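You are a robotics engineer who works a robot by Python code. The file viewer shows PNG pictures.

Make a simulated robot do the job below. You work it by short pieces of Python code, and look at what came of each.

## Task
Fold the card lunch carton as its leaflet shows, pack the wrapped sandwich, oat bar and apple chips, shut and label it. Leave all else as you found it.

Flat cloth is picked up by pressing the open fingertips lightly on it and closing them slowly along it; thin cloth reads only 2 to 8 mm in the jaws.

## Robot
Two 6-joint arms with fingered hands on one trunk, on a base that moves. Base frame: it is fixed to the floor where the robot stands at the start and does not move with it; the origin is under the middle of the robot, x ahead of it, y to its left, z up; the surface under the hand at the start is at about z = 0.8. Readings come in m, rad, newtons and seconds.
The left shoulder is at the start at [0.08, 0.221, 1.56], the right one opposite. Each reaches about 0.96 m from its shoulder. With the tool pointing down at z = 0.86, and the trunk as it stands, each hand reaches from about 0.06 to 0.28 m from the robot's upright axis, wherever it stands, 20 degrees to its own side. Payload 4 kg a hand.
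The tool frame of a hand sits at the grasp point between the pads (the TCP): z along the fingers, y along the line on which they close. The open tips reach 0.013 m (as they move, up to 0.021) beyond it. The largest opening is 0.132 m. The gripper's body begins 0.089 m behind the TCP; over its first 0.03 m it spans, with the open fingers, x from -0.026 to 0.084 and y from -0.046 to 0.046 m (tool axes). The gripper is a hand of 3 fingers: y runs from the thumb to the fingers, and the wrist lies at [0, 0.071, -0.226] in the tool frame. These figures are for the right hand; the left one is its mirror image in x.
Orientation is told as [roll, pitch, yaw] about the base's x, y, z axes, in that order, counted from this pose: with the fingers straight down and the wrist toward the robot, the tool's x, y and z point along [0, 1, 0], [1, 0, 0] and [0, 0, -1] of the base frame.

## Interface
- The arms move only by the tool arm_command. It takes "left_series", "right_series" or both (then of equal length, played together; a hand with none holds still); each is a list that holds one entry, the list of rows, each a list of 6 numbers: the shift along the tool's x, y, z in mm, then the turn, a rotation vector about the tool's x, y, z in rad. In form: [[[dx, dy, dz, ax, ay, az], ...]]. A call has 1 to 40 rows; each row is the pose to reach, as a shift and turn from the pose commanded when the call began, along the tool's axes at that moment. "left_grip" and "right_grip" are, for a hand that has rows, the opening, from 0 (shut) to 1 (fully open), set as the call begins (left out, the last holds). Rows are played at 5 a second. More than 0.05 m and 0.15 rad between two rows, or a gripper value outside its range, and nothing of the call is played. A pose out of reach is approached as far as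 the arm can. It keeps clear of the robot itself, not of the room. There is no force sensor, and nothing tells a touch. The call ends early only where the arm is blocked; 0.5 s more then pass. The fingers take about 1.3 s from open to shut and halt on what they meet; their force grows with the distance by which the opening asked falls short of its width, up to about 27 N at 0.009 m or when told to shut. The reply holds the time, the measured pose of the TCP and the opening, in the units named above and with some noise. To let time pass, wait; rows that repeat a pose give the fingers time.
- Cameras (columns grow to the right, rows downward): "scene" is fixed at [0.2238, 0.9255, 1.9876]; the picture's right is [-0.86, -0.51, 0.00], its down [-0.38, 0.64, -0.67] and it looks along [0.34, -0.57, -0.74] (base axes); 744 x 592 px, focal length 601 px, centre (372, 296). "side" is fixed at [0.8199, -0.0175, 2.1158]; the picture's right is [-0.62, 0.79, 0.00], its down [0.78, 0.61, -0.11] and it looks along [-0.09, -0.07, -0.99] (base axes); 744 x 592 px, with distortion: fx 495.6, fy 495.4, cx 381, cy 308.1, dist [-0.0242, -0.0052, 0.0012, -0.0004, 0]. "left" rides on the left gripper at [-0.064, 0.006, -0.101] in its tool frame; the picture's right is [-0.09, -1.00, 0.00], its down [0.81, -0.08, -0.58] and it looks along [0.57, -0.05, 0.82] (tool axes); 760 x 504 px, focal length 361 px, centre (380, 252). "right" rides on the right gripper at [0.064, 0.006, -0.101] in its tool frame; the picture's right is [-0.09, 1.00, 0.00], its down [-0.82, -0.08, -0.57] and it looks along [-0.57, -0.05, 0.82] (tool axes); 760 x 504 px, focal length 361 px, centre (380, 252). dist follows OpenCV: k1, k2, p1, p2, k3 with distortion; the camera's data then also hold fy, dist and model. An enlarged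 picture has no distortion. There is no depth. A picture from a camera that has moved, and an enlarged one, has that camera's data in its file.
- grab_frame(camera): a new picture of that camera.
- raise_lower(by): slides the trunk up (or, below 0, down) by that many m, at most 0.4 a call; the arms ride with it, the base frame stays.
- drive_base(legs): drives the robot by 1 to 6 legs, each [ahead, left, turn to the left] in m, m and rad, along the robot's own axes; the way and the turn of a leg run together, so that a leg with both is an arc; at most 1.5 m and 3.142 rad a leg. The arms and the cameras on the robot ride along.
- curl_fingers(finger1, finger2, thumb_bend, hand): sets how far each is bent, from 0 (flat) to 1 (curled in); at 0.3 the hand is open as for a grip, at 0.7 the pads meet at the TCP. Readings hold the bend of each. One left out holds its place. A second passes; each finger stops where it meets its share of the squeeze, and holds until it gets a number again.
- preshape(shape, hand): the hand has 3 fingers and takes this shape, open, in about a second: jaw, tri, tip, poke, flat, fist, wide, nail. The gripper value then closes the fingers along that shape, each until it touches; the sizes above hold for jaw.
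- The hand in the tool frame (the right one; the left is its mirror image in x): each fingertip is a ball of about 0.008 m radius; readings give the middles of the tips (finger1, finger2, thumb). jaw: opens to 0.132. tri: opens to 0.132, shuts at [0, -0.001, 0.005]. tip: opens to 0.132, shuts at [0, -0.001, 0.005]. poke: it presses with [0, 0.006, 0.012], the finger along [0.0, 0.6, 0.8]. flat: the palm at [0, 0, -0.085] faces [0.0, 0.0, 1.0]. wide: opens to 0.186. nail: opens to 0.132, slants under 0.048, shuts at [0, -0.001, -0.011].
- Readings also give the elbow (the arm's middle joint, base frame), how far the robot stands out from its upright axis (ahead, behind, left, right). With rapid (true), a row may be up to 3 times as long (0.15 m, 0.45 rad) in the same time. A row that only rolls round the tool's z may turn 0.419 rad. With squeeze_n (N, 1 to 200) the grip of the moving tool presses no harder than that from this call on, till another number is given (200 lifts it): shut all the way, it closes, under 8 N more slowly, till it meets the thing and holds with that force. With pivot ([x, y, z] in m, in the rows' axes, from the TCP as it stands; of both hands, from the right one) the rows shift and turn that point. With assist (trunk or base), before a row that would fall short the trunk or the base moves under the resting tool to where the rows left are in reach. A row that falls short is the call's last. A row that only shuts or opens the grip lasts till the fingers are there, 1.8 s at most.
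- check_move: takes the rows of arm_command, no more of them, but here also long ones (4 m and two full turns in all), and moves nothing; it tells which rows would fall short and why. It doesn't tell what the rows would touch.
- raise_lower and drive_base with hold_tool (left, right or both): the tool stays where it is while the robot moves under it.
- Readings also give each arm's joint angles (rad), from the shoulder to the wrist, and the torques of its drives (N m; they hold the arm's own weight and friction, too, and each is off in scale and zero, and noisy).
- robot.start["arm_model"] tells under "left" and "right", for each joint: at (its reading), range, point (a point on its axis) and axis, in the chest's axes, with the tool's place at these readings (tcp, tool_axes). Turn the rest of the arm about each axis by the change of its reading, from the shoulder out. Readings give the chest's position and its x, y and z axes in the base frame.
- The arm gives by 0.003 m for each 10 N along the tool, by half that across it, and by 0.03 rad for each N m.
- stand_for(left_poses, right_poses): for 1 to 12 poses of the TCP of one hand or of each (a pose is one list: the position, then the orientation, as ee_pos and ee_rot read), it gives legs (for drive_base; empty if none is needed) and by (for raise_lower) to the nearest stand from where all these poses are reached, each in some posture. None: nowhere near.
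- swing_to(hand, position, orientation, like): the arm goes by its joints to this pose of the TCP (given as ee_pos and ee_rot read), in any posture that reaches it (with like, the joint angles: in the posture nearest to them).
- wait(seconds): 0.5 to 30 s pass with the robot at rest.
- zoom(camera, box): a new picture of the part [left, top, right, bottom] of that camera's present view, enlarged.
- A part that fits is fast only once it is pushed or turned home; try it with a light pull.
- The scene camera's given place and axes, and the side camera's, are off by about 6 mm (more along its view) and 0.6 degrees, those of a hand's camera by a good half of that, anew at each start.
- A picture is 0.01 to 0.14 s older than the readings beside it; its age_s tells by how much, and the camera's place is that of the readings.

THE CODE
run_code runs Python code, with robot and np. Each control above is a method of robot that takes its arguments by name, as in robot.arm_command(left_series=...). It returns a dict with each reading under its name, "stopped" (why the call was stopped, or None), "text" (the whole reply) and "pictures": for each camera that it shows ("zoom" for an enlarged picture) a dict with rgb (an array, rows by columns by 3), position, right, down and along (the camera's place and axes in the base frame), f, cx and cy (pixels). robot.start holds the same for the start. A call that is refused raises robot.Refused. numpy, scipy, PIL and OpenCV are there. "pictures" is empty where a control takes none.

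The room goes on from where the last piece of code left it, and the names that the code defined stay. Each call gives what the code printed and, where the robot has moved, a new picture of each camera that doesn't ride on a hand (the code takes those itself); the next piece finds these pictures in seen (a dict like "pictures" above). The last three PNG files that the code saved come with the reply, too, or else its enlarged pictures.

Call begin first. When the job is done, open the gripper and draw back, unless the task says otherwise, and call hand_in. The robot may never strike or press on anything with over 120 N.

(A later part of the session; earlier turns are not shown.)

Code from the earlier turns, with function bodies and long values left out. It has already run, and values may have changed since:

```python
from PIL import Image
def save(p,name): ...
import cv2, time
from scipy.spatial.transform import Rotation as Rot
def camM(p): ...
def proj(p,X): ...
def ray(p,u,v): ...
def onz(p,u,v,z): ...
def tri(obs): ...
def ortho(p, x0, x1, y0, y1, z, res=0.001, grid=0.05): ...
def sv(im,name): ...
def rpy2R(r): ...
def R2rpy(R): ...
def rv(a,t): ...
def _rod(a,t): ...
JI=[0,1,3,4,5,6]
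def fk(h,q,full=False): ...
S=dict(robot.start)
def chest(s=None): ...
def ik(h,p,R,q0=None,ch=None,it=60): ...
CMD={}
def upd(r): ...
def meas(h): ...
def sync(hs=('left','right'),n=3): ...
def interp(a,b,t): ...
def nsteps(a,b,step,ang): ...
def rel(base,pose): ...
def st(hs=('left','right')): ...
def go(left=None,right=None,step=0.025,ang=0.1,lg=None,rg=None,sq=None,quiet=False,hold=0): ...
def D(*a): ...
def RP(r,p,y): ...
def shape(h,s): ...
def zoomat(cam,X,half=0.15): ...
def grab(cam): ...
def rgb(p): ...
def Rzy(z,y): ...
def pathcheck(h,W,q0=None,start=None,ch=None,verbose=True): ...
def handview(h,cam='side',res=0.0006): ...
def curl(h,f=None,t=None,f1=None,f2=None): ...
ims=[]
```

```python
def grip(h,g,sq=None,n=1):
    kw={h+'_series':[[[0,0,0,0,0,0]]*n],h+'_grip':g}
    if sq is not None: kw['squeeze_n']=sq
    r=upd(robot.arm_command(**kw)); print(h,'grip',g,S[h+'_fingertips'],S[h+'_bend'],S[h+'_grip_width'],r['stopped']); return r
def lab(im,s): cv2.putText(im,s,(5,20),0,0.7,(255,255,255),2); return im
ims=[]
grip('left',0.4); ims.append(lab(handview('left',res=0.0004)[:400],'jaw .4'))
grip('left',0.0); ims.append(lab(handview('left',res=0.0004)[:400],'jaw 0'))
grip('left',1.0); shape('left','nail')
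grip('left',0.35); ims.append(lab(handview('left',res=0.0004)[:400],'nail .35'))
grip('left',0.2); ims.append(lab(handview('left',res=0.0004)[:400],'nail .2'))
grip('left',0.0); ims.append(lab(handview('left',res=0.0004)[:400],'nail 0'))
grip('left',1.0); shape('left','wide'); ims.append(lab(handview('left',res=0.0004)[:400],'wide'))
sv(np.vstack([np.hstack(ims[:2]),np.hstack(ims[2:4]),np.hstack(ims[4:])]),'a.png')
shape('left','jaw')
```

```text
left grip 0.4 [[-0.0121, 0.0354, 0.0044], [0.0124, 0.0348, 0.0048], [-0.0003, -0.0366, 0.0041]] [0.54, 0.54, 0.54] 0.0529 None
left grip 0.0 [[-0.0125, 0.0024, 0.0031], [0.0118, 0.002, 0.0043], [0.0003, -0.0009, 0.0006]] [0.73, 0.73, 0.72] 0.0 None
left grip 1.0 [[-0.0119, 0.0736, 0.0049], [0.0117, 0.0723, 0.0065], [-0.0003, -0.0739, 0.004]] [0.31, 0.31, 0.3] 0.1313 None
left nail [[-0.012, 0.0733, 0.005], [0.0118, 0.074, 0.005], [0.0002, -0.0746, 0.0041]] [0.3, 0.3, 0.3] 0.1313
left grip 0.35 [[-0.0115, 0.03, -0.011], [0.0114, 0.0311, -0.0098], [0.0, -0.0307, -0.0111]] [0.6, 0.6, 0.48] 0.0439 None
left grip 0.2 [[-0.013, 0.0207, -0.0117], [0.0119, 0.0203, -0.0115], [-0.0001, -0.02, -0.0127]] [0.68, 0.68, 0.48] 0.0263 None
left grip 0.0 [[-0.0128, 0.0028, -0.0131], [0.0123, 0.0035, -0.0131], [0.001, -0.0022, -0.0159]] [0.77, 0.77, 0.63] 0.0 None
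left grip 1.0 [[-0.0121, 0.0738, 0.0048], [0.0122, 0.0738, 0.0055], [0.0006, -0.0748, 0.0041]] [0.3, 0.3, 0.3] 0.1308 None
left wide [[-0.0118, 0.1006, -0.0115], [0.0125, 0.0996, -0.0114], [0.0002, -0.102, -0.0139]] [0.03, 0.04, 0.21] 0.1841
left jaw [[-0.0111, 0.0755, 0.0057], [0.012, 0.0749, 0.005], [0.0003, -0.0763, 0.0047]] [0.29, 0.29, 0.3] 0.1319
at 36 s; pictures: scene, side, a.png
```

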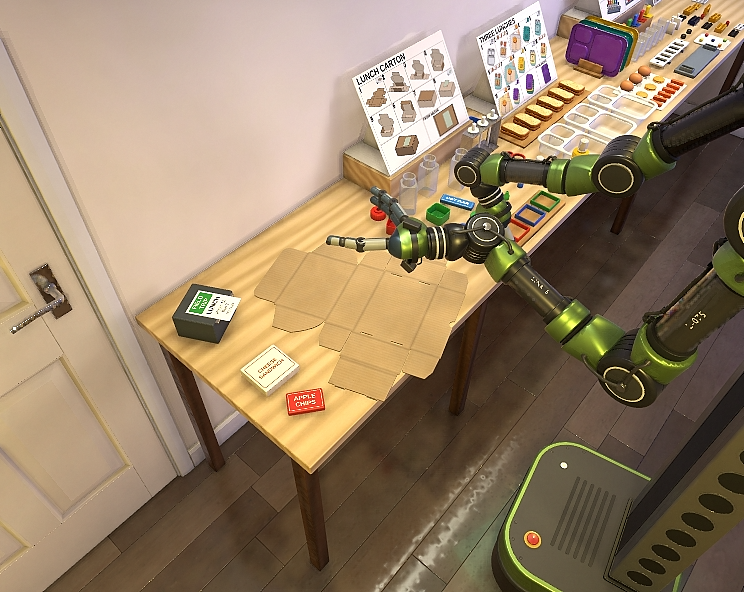

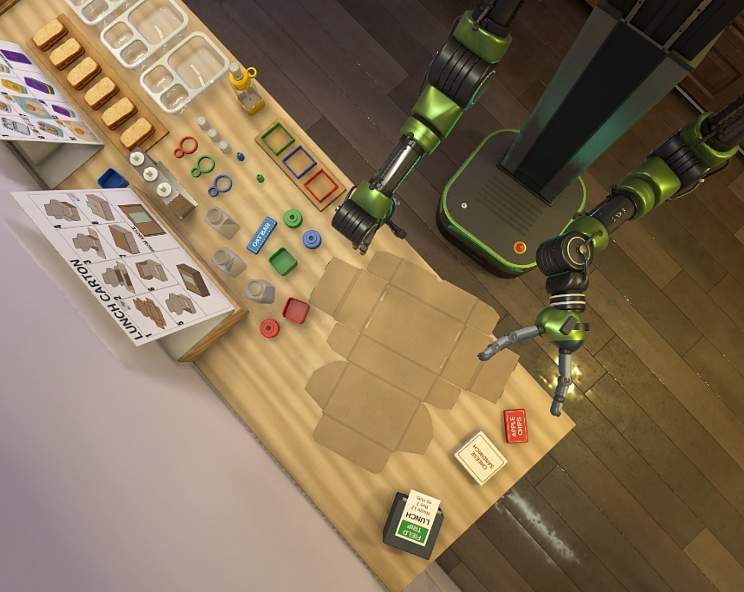

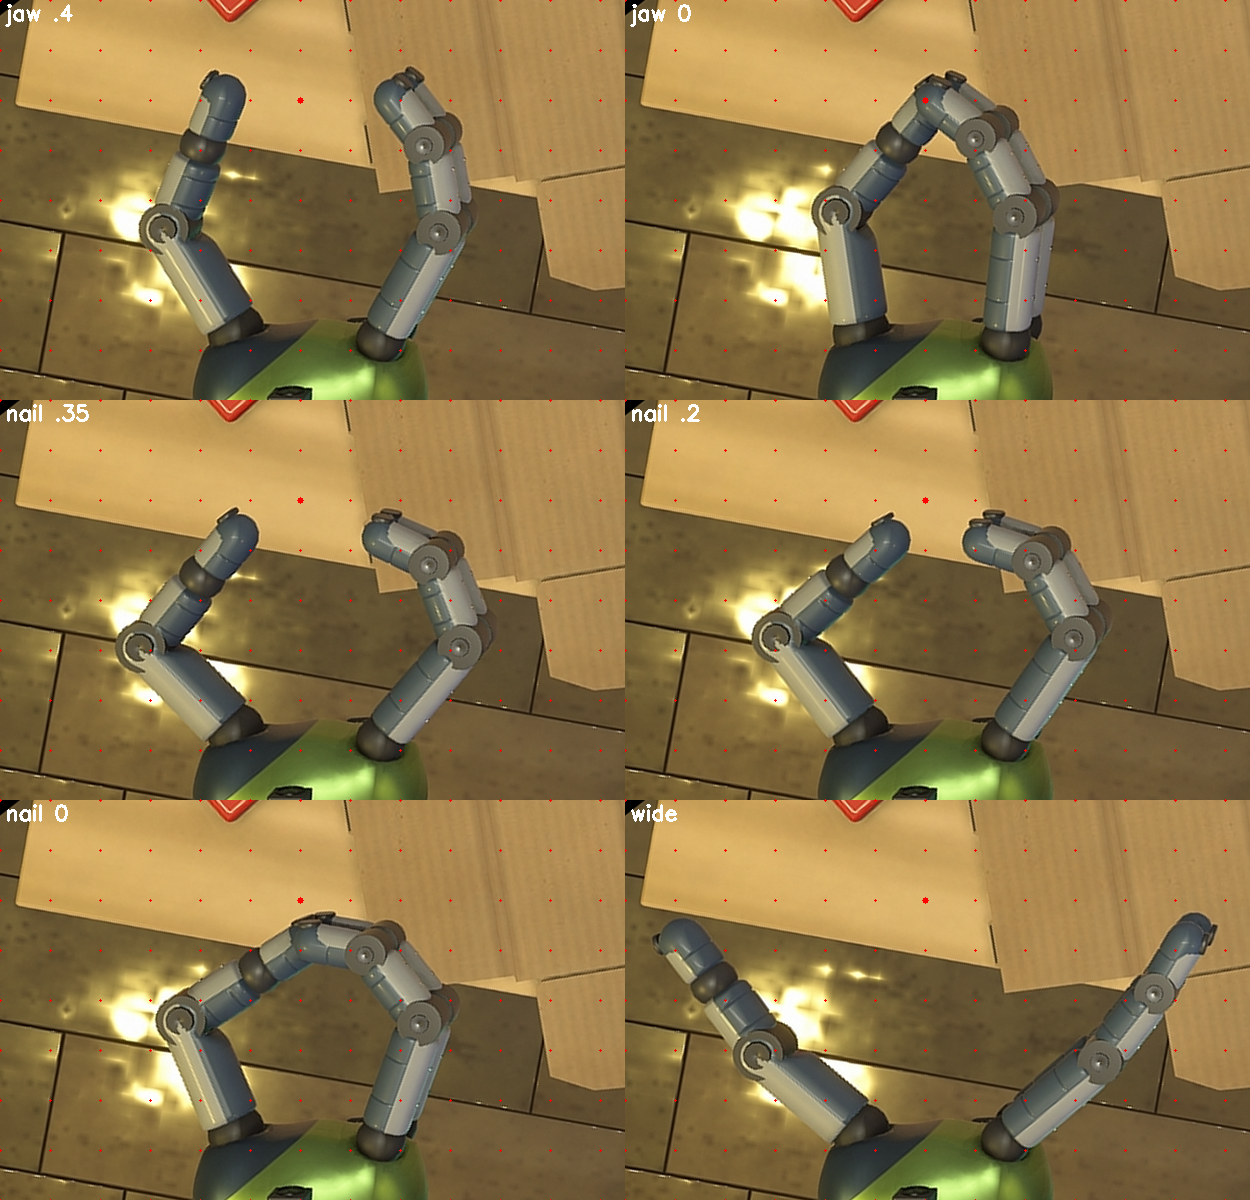

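```python
def Zdir(pitch,yaw): # pitch below horizontal
    a,b=np.radians(pitch),np.radians(yaw); return np.array([np.cos(a)*np.cos(b),np.cos(a)*np.sin(b),-np.sin(a)])
def Rside(h,pitch,yaw,roll=0):
    # camera on top; fingers on the inner side
    z=Zdir(pitch,yaw); b=np.radians(yaw); l=np.array([-np.sin(b),np.cos(b),0])
    R=Rzy(z,-l if h=='left' else l)
    return R@Rot.from_euler('z',np.radians(roll)).as_matrix()
VW={}
def view(name,h,p,R,**k):
    e,m,q=pathcheck(h,(np.array(p),R))
    assert e<0.002
    go(**{h:(np.array(p),R)},**k); upd(robot.wait(seconds=0.5))
    pic=grab(h); pic['tool']=meas(h); pic['hand']=h; VW[name]=pic; return pic
shape('left','wide')
save(view('L1','left',[0.70,0.03,1.12],Rside('left',45,0)),'a.png')
save(view('L2','left',[0.55,0.1,0.98],Rside('left',15,-10)),'b.png')
save(view('L3','left',[0.78,0.25,1.02],Rside('left',25,-50)),'c.png')
```

```text
left wide [[-0.0117, 0.1017, -0.0122], [0.0117, 0.1014, -0.0121], [-0.0004, -0.1024, -0.0141]] [0.03, 0.02, 0.15] 0.1859
left path err 0.0000 margin 0.46 dq 0.11 [-0.51  0.42  1.39 -0.97 -1.55 -0.88]
left p [0.6965 0.0276 1.1214] rpy [ 45.    0.1 -90. ] err mm [-3.5 -2.4  1.4] deg [0.1 0.  0. ] w 0.1858 wide q [-0.53  0.41  1.42 -0.98 -1.57 -0.88]
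left path err 0.0000 margin 0.52 dq 0.18 [-0.55 -0.17  1.41 -1.52 -1.06  0.09]
left p [0.5496 0.097  0.9829] rpy [ 75.1   0.2 -99.8] err mm [-0.4 -3.   2.9] deg [ 0.1 -0.1  0.2] w 0.1858 wide q [-0.58 -0.17  1.43 -1.51 -1.09  0.08]
left path err 0.1394 margin 0.00 dq 1.42 [ 0.28  0.54  0.72  1.46 -0.39 -3.  ]
Traceback (most recent call last):
  File "code10", line 17, in <module>
    save(view('L3','left',[0.78,0.25,1.02],Rside('left',25,-50)),'c.png')
         ~~~~^^^^^^^^^^^^^^^^^^^^^^^^^^^^^^^^^^^^^^^^^^^^^^^^^^^
  File "code10", line 11, in view
    assert e<0.002
           ^^^^^^^
AssertionError
at 43 s; pictures: scene, side, a.png, b.png
```

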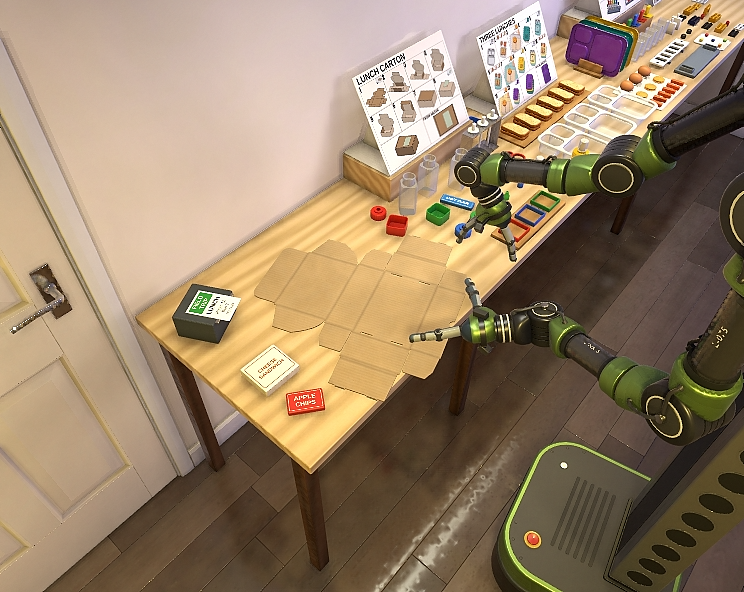

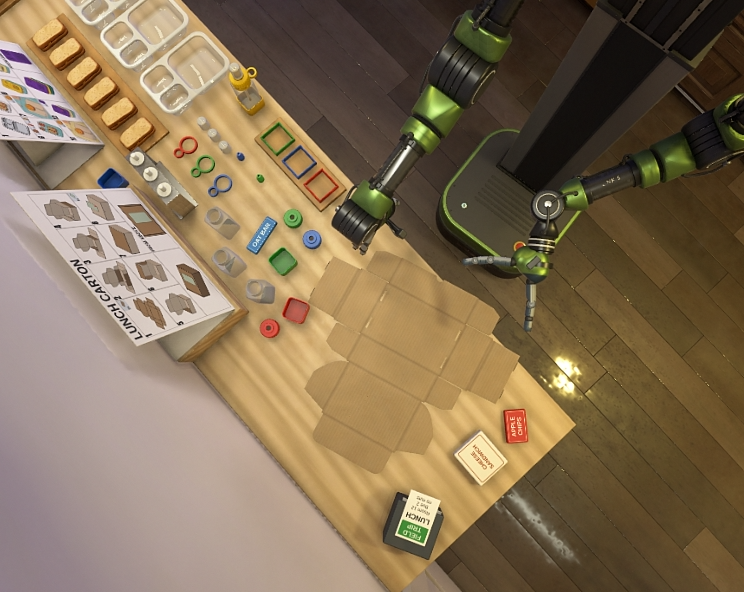

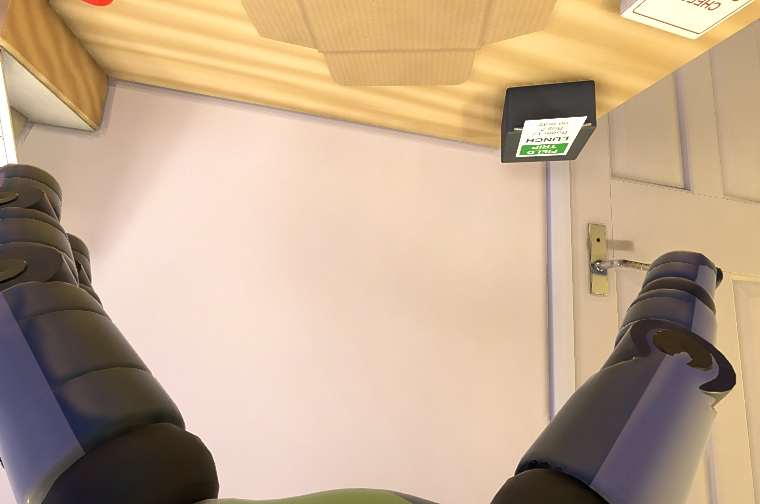

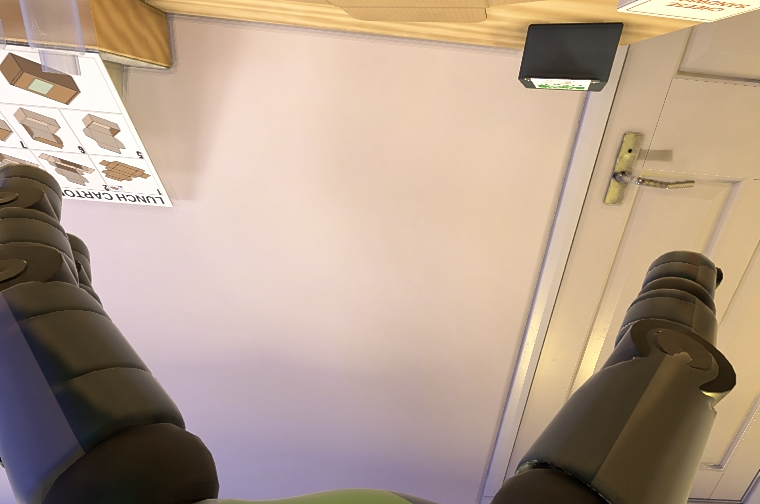

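```python
def Rside(h,pitch,yaw,roll=0):
    # camera on top; thumb on the inner side
    z=Zdir(pitch,yaw); b=np.radians(yaw); l=np.array([-np.sin(b),np.cos(b),0])
    R=Rzy(z,l if h=='left' else -l)
    return R@Rot.from_euler('z',np.radians(roll)).as_matrix()
W=[(np.array([0.6,0.15,1.12]),RP(0,-60,0)),(np.array([0.72,0.03,1.12]),Rside('left',45,0))]
e,m,q=pathcheck('left',W)
if e<0.002:
    go(left=W)
    save(view('L1','left',[0.72,0.03,1.12],Rside('left',45,0)),'a.png')
    save(view('L2','left',[0.58,0.1,0.96],Rside('left',15,-10)),'b.png')
    save(view('L3','left',[0.78,0.2,1.02],Rside('left',25,-50)),'c.png')
```

```text
left path err 0.0000 margin 0.34 dq 0.12 [-0.24  0.33  1.53  0.61 -1.05  1.44]
left p [0.7188 0.0277 1.123 ] rpy [-44.9  -0.1  89.8] err mm [-1.2 -2.3  3. ] deg [ 0.1  0.1 -0.2] w 0.1858 wide q [-0.25  0.32  1.56  0.59 -1.06  1.46]
left path err 0.0000 margin 0.95 dq 0.02 [-0.24  0.33  1.54  0.61 -1.06  1.44]
left p [0.7211 0.0282 1.1226] rpy [-45.    0.1  89.8] err mm [ 1.1 -1.8  2.6] deg [-0.1  0.  -0.2] w 0.1858 wide q [-0.25  0.32  1.56  0.6  -1.06  1.45]
left path err 0.0001 margin 0.98 dq 0.25 [-0.04 -0.11  1.3   1.65 -0.83 -0.17]
left p [0.5771 0.0985 0.9653] rpy [-75.1  -0.1  80. ] err mm [-2.9 -1.5  5.3] deg [ 0.1 -0.1 -0. ] w 0.1858 wide q [-0.05 -0.13  1.33  1.65 -0.82 -0.16]
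left path err 0.0718 margin 0.07 dq 0.59 [ 0.28  0.92  0.11  1.08 -1.65 -0.33]
Traceback (most recent call last):
  File "code11", line 12, in <module>
    save(view('L3','left',[0.78,0.2,1.02],Rside('left',25,-50)),'c.png')
         ~~~~^^^^^^^^^^^^^^^^^^^^^^^^^^^^^^^^^^^^^^^^^^^^^^^^^^
  File "code10", line 11, in view
    assert e<0.002
           ^^^^^^^
AssertionError
at 54 s; pictures: scene, side, a.png, b.png
```

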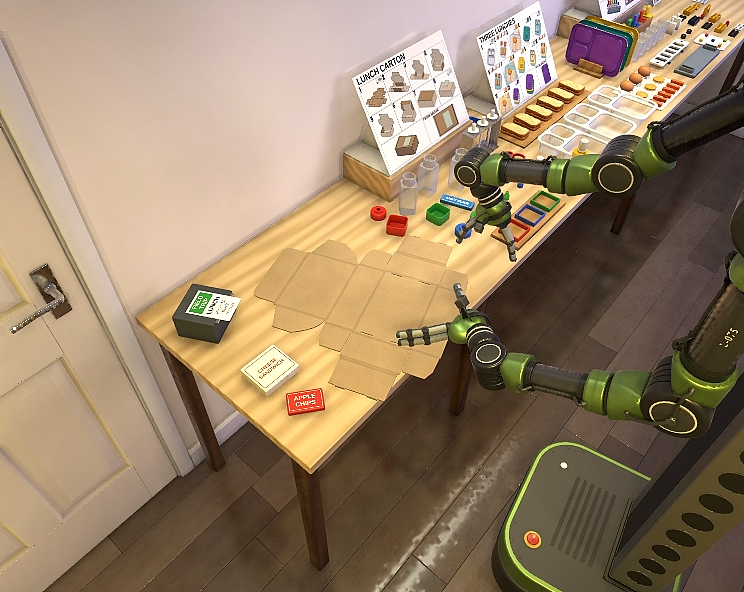

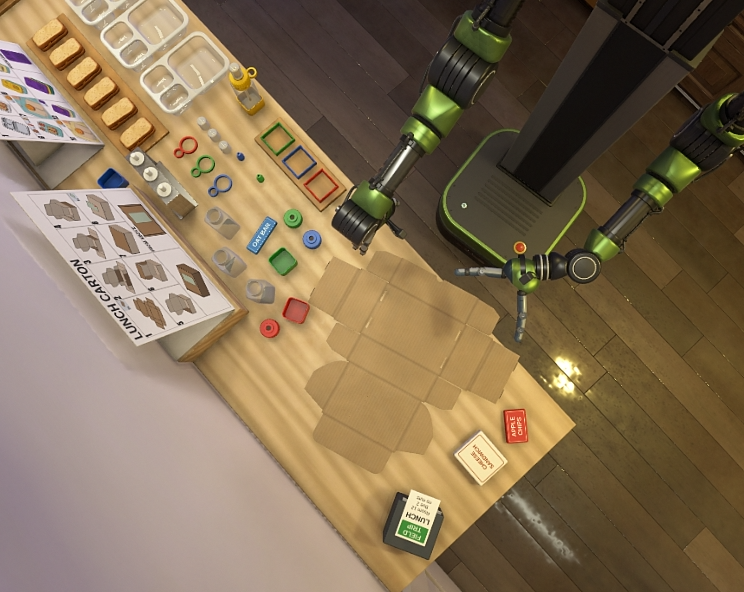

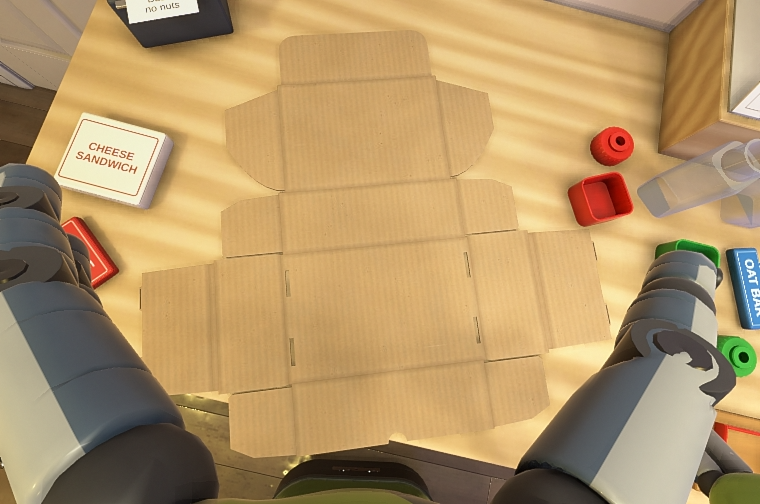

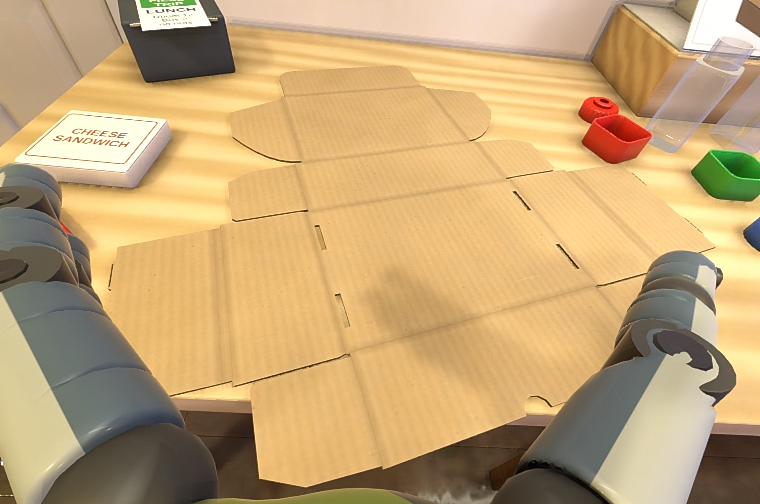

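```python
def zm(cam,box): 
    p=robot.zoom(camera=cam,box=box)['pictures']['zoom']; return p
save(zm('left',[150,270,420,450]),'a.png')
save(zm('left',[200,80,380,240]),'b.png')
save(zm('left',[480,130,740,310]),'c.png')
```

```text
at 54 s; pictures: a.png, b.png, c.png
```

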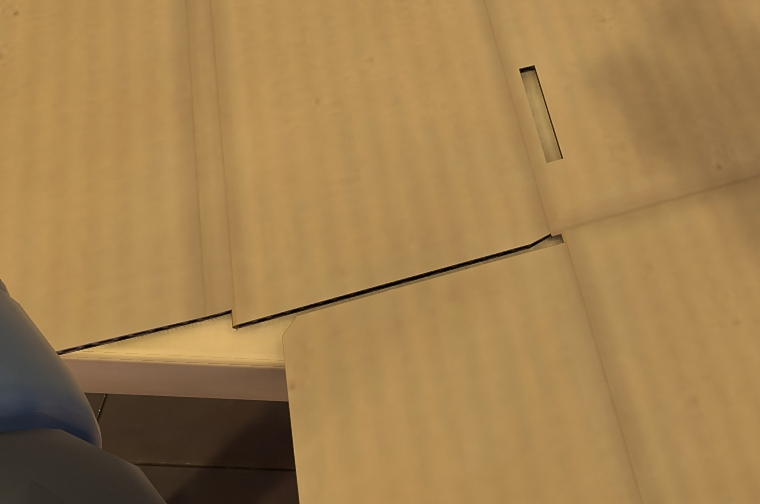

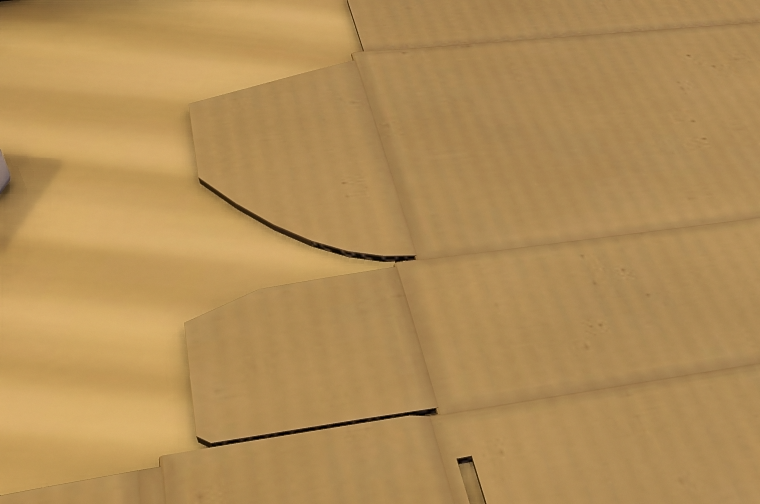

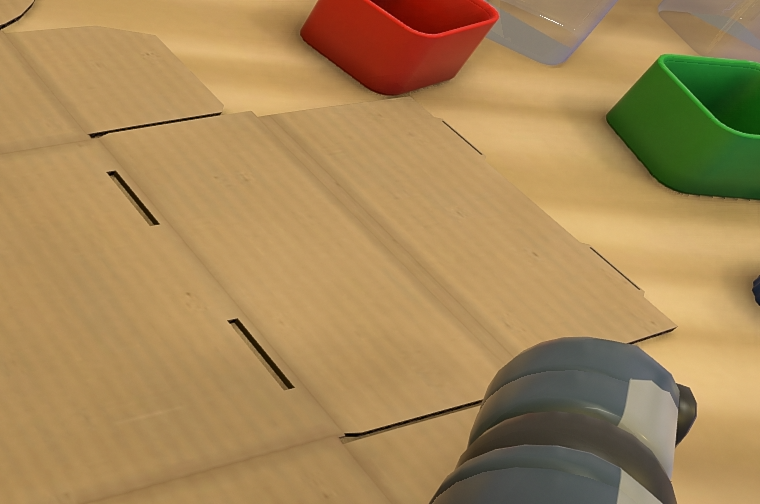

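```python
save(view('L3','left',[0.72,0.22,1.08],Rside('left',40,-35)),'a.png')
view('L4','left',[0.75,0.12,1.05],Rside('left',55,25))
view('L5','left',[0.62,0.0,1.15],Rside('left',30,15))
for n,p in VW.items(): print(n,p['position'],p['age_s'])
go(left=(np.array([0.5,0.4,1.1]),Rside('left',30,0)))
W=[(np.array([0.56,-0.227,1.0]),RP(0,-25,0)),(np.array([0.62,-0.15,1.12]),RP(0,-50,0)),(np.array([0.72,-0.05,1.12]),Rside('right',45,0))]
e,m,q=pathcheck('right',W)
if e<0.003:
    go(right=W); shape('right','wide')
    save(view('R1','right',[0.72,-0.05,1.12],Rside('right',45,0)),'b.png')
    view('R2','right',[0.58,-0.1,0.98],Rside('right',18,10))
    view('R3','right',[0.72,-0.2,1.08],Rside('right',40,35))
    view('R4','right',[0.75,-0.12,1.08],Rside('right',55,-25))
    save(view('R5','right',[0.70,-0.25,1.12],Rside('right',10,-35)),'c.png')
```

```text
left path err 0.0001 margin 0.29 dq 0.17 [ 0.28  0.52  1.07  1.05 -1.72  0.44]
left p [0.7201 0.2187 1.0851] rpy [-50.   -0.1  55. ] err mm [ 0.1 -1.3  5.1] deg [ 0.1 -0.   0. ] w 0.1858 wide q [ 0.28  0.5   1.13  1.06 -1.73  0.47]
left path err 0.0000 margin 0.39 dq 0.20 [-0.17  0.41  1.28  0.37 -0.87  1.83]
left p [0.7494 0.1188 1.0528] rpy [-35.1   0.  114.8] err mm [-0.6 -1.2  2.8] deg [ 0.  -0.1 -0.2] w 0.1858 wide q [-0.18  0.4   1.3   0.36 -0.87  1.84]
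left path err 0.0000 margin 0.70 dq 0.11 [-0.54  0.04  1.86 -0.05 -0.73  1.98]
left p [ 0.6187 -0.0048  1.1546] rpy [-59.8   0.2 105. ] err mm [-1.3 -4.8  4.6] deg [-0.2  0.1  0. ] w 0.1858 wide q [-0.56  0.04  1.88 -0.07 -0.74  2.  ]
L1 [0.695  0.0317 1.2418] 0.019
L2 [0.4991 0.117  1.0519] 0.024
L3 [0.6948 0.2434 1.1978] 0.047
L4 [0.7433 0.1201 1.1725] 0.017
L5 [ 0.564  -0.0131  1.2611] 0.023
left p [0.4982 0.4016 1.1033] rpy [-60.   0.  90.] err mm [-1.8  1.6  3.3] deg [-0. -0. -0.] w 0.1858 wide q [ 0.85 -0.13  1.91  1.2  -1.69  0.53]
right path err 0.0302 margin 0.00 dq 0.29 [-0.21  0.32  1.55  0.63 -1.08  1.41]
at 67 s; pictures: scene, side, a.png
```

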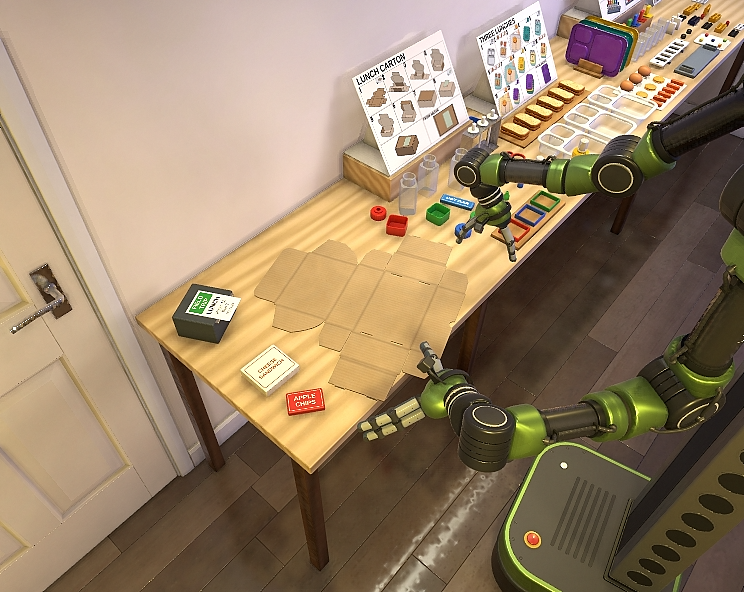

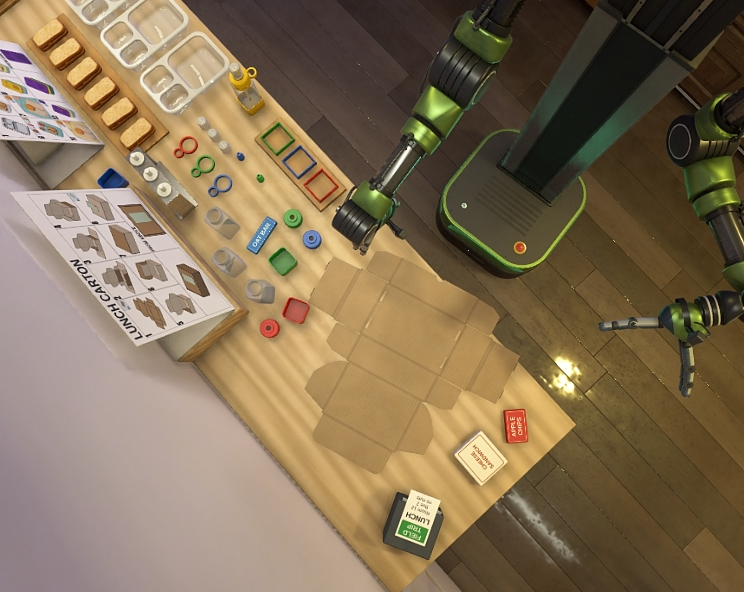

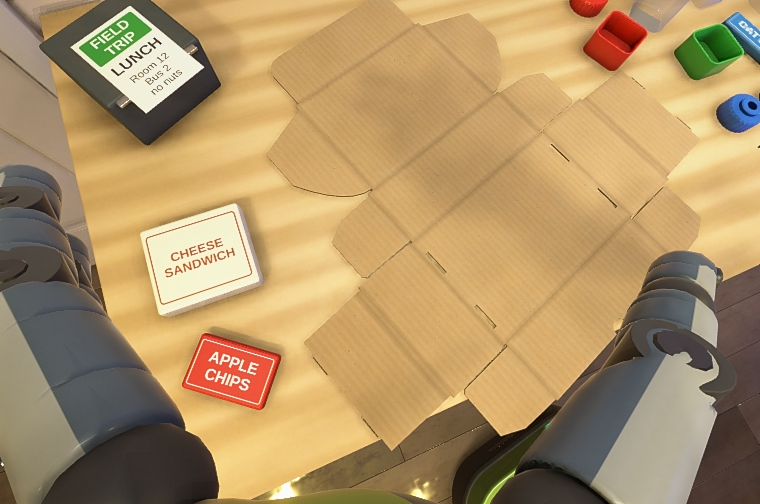

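```python
W=[(np.array([0.57,-0.227,0.93]),RP(0,-20,0)),(np.array([0.58,-0.227,1.0]),RP(0,-45,0)),(np.array([0.62,-0.15,1.12]),RP(0,-60,0)),(np.array([0.72,-0.05,1.12]),Rside('right',45,0))]
e,m,q=pathcheck('right',W)
if e<0.003:
    go(right=W); shape('right','wide')
    save(view('R1','right',[0.72,-0.05,1.12],Rside('right',45,0)),'a.png')
    view('R2','right',[0.58,-0.1,0.98],Rside('right',18,10))
    view('R3','right',[0.72,-0.2,1.08],Rside('right',40,35))
    save(view('R4','right',[0.75,-0.12,1.08],Rside('right',55,-25)),'b.png')
    save(view('R5','right',[0.70,-0.25,1.15],Rside('right',0,-35)),'c.png')
```

```text
right path err 0.0001 margin 0.01 dq 0.22 [-0.21  0.32  1.55  0.63 -1.08  1.41]
right p [ 0.7182 -0.0495  1.1207] rpy [ 45.2   0.  -89.8] err mm [-1.8  0.5  0.7] deg [ 0.  -0.2  0.2] w 0.1317 jaw q [-0.2   0.3   1.57  0.63 -1.09  1.41]
right wide [[0.0121, 0.102, -0.0119], [-0.012, 0.1019, -0.0119], [-0.0001, -0.1016, -0.0131]] [0.03, 0.03, 0.24] 0.1834
right path err 0.0001 margin 0.93 dq 0.03 [-0.21  0.32  1.54  0.63 -1.07  1.4 ]
right p [ 0.7184 -0.0496  1.1209] rpy [ 45.2   0.  -89.8] err mm [-1.6  0.4  0.9] deg [ 0.  -0.2  0.2] w 0.1835 wide q [-0.2   0.3   1.57  0.63 -1.09  1.41]
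right path err 0.0001 margin 0.96 dq 0.25 [-0.05 -0.14  1.42  1.51 -0.82  0.03]
right p [ 0.5784 -0.103   0.9812] rpy [ 72.3   0.  -80. ] err mm [-1.6 -3.   1.2] deg [ 0.1 -0.3 -0. ] w 0.1835 wide q [-0.04 -0.15  1.44  1.51 -0.83  0.03]
right path err 0.0001 margin 0.32 dq 0.15 [ 0.24  0.51  1.1   1.06 -1.69  0.47]
right p [ 0.7204 -0.1995  1.0819] rpy [ 50.    0.1 -54.9] err mm [0.4 0.5 1.9] deg [0.1 0.1 0.1] w 0.1835 wide q [ 0.25  0.49  1.14  1.06 -1.7   0.48]
right path err 0.0000 margin 0.41 dq 0.19 [-0.18  0.43  1.35  0.34 -0.94  1.87]
right p [ 0.7491 -0.1208  1.0826] rpy [ 3.510e+01  1.000e-01 -1.149e+02] err mm [-0.9 -0.8  2.6] deg [ 0.1 -0.2  0.1] w 0.1835 wide q [-0.17  0.41  1.38  0.35 -0.95  1.87]
right path err 0.0004 margin 0.00 dq 1.28 [-0.11  0.05  1.53 -1.44 -0.02  3.  ]
right p [ 0.6983 -0.2504  1.1502] rpy [  89.4   -0.  -124.7] err mm [-1.7 -0.4  0.2] deg [0.4 0.5 0.3] w 0.1835 wide q [-0.1   0.03  1.55 -0.31 -0.02  1.88]
at 89 s; pictures: scene, side, a.png, b.png, c.png
```

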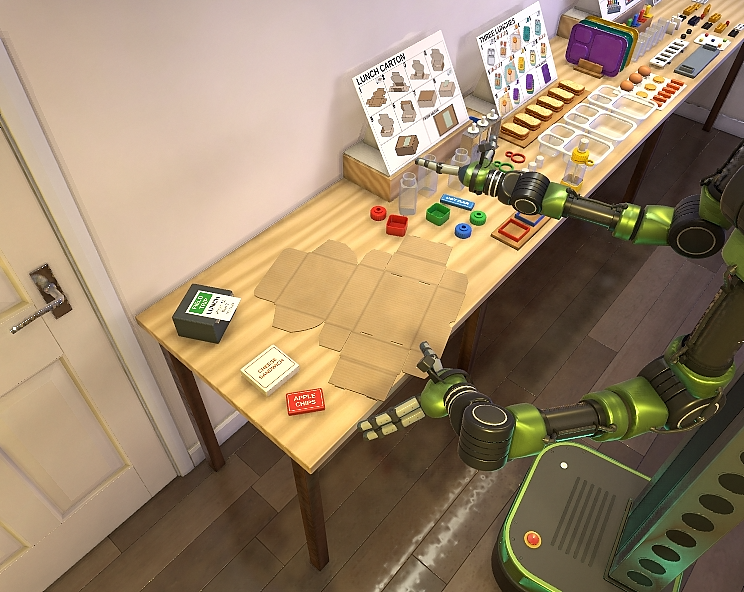

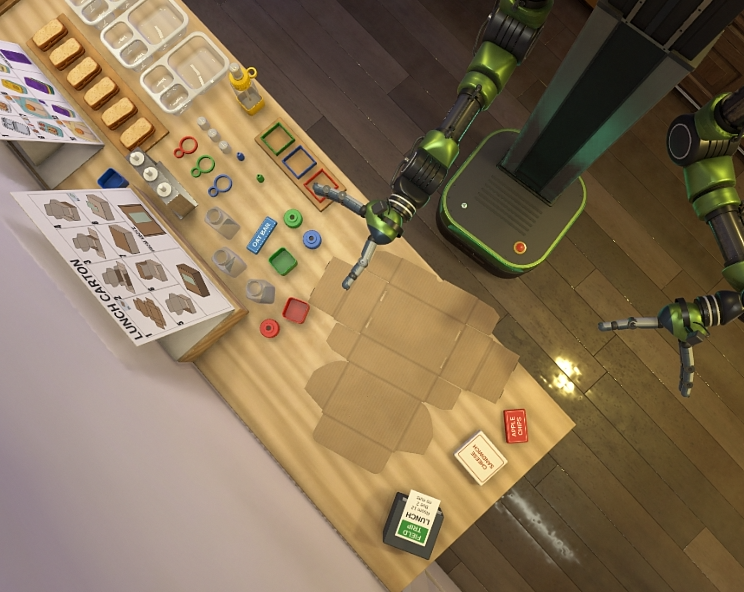

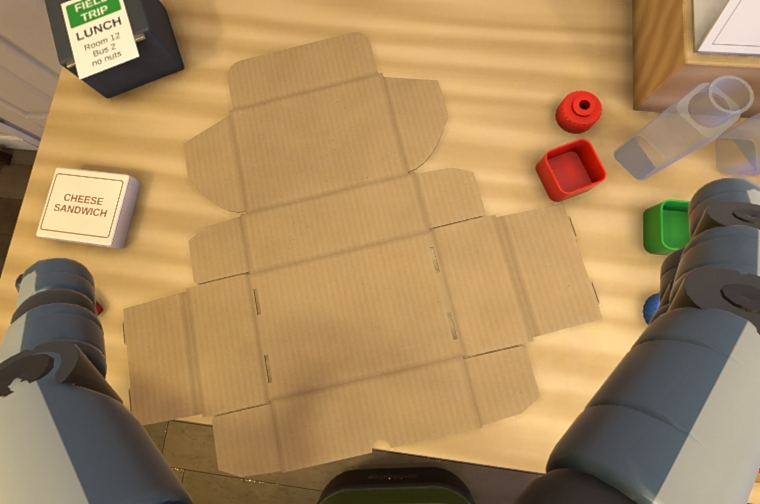

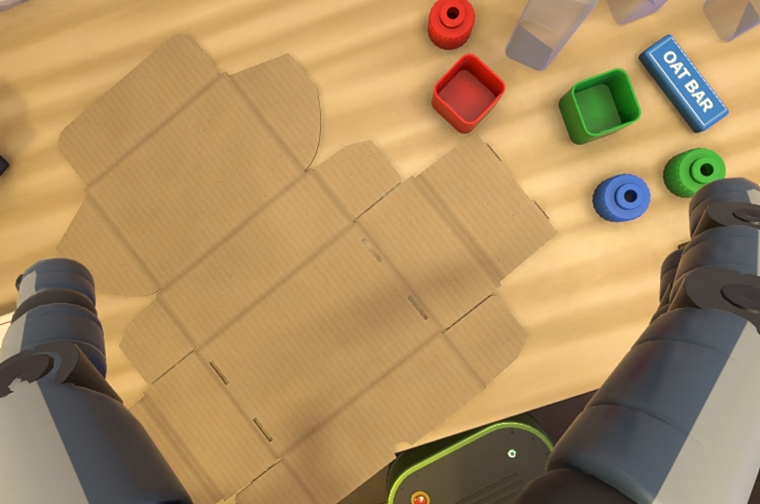

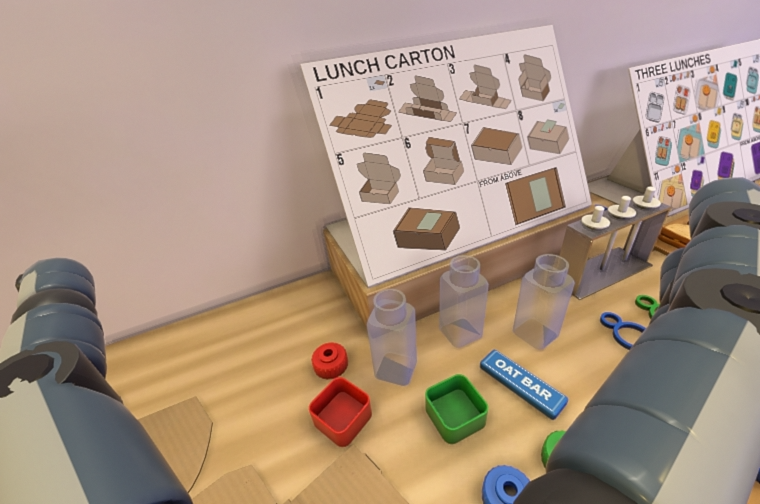

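```python
save(zm('right',[310,45,470,150]),'a.png')
save(zm('right',[440,35,600,140]),'b.png')
pl=zm('right',[370,130,610,290]); save(pl,'c.png')
```

```text
at 89 s; pictures: a.png, b.png, c.png
```

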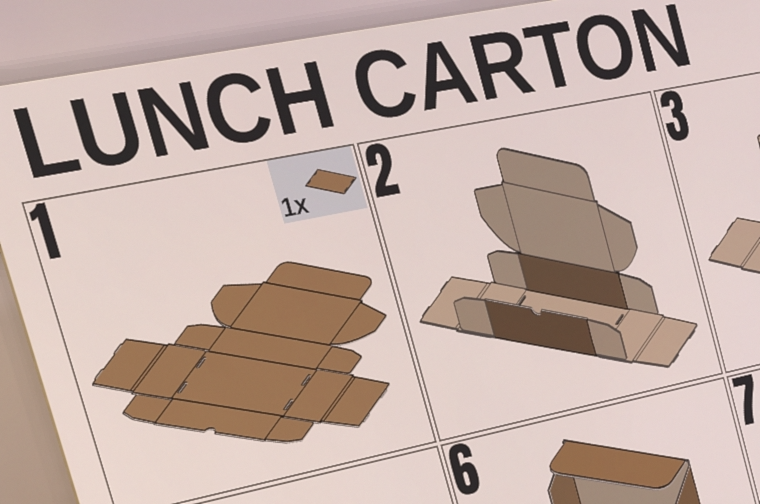

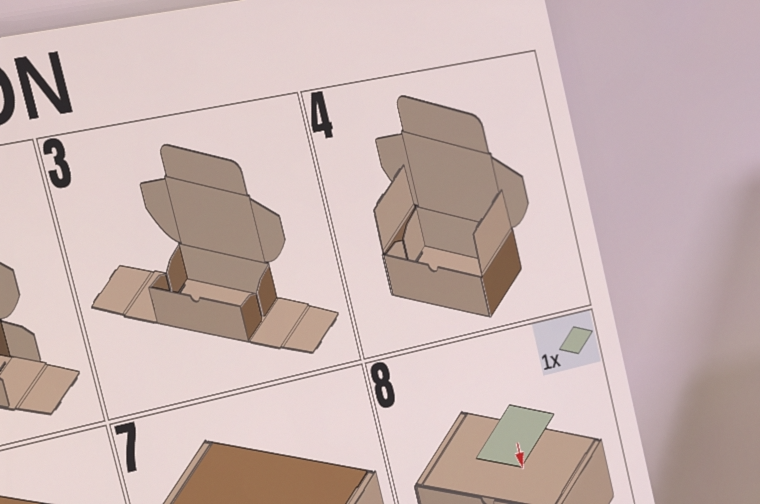

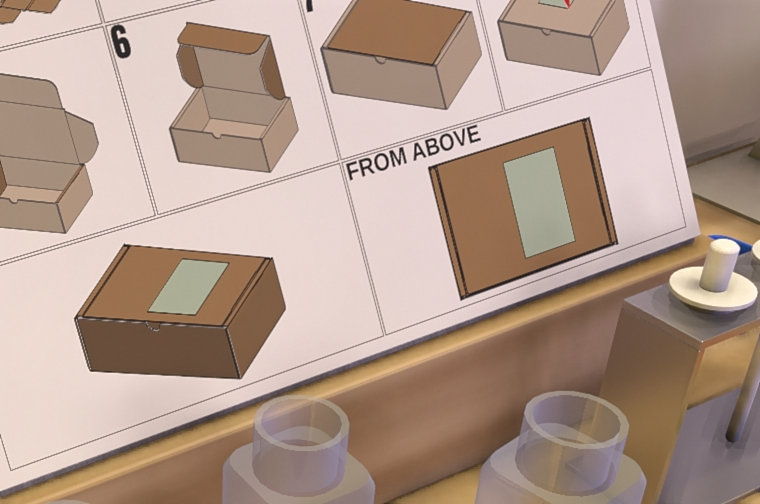

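```python
from scipy.optimize import least_squares
Image.fromarray(rgb(pl)).save('leaflet_above.png')
VW['S1']=robot.zoom(camera='side',box=[285,235,540,490])['pictures']['zoom']; VW['S1']['hand']='side'
VW['C1']=robot.zoom(camera='scene',box=[235,215,485,415])['pictures']['zoom']; VW['C1']['hand']='scene'
X0,X1,Y0,Y1,RES=0.48,1.12,-0.34,0.32,0.0005
def orth_g(p,z=0.8):
    im=ortho(p,X0,X1,Y0,Y1,z,RES,grid=0); g=cv2.cvtColor(im,cv2.COLOR_RGB2GRAY).astype('float32')
    g=np.log(g+10); return cv2.GaussianBlur(g,(0,0),1.5)-cv2.GaussianBlur(g,(0,0),10),im
names=['L1','L2','L3','L4','L5','R1','R2','R3','R4','S1','C1']
OG={n:orth_g(VW[n]) for n in names}
sv(cv2.resize(np.vstack([np.hstack([OG[n][1] for n in names[:3]]),np.hstack([OG[n][1] for n in names[5:8]])]),None,fx=0.35,fy=0.35,interpolation=cv2.INTER_AREA),'a.png')
sv(ortho(VW['L1'],X0,X1,Y0,Y1,0.8,0.0005),'b.png')
```

```text
at 89 s; pictures: leaflet_above.png, a.png, b.png
```

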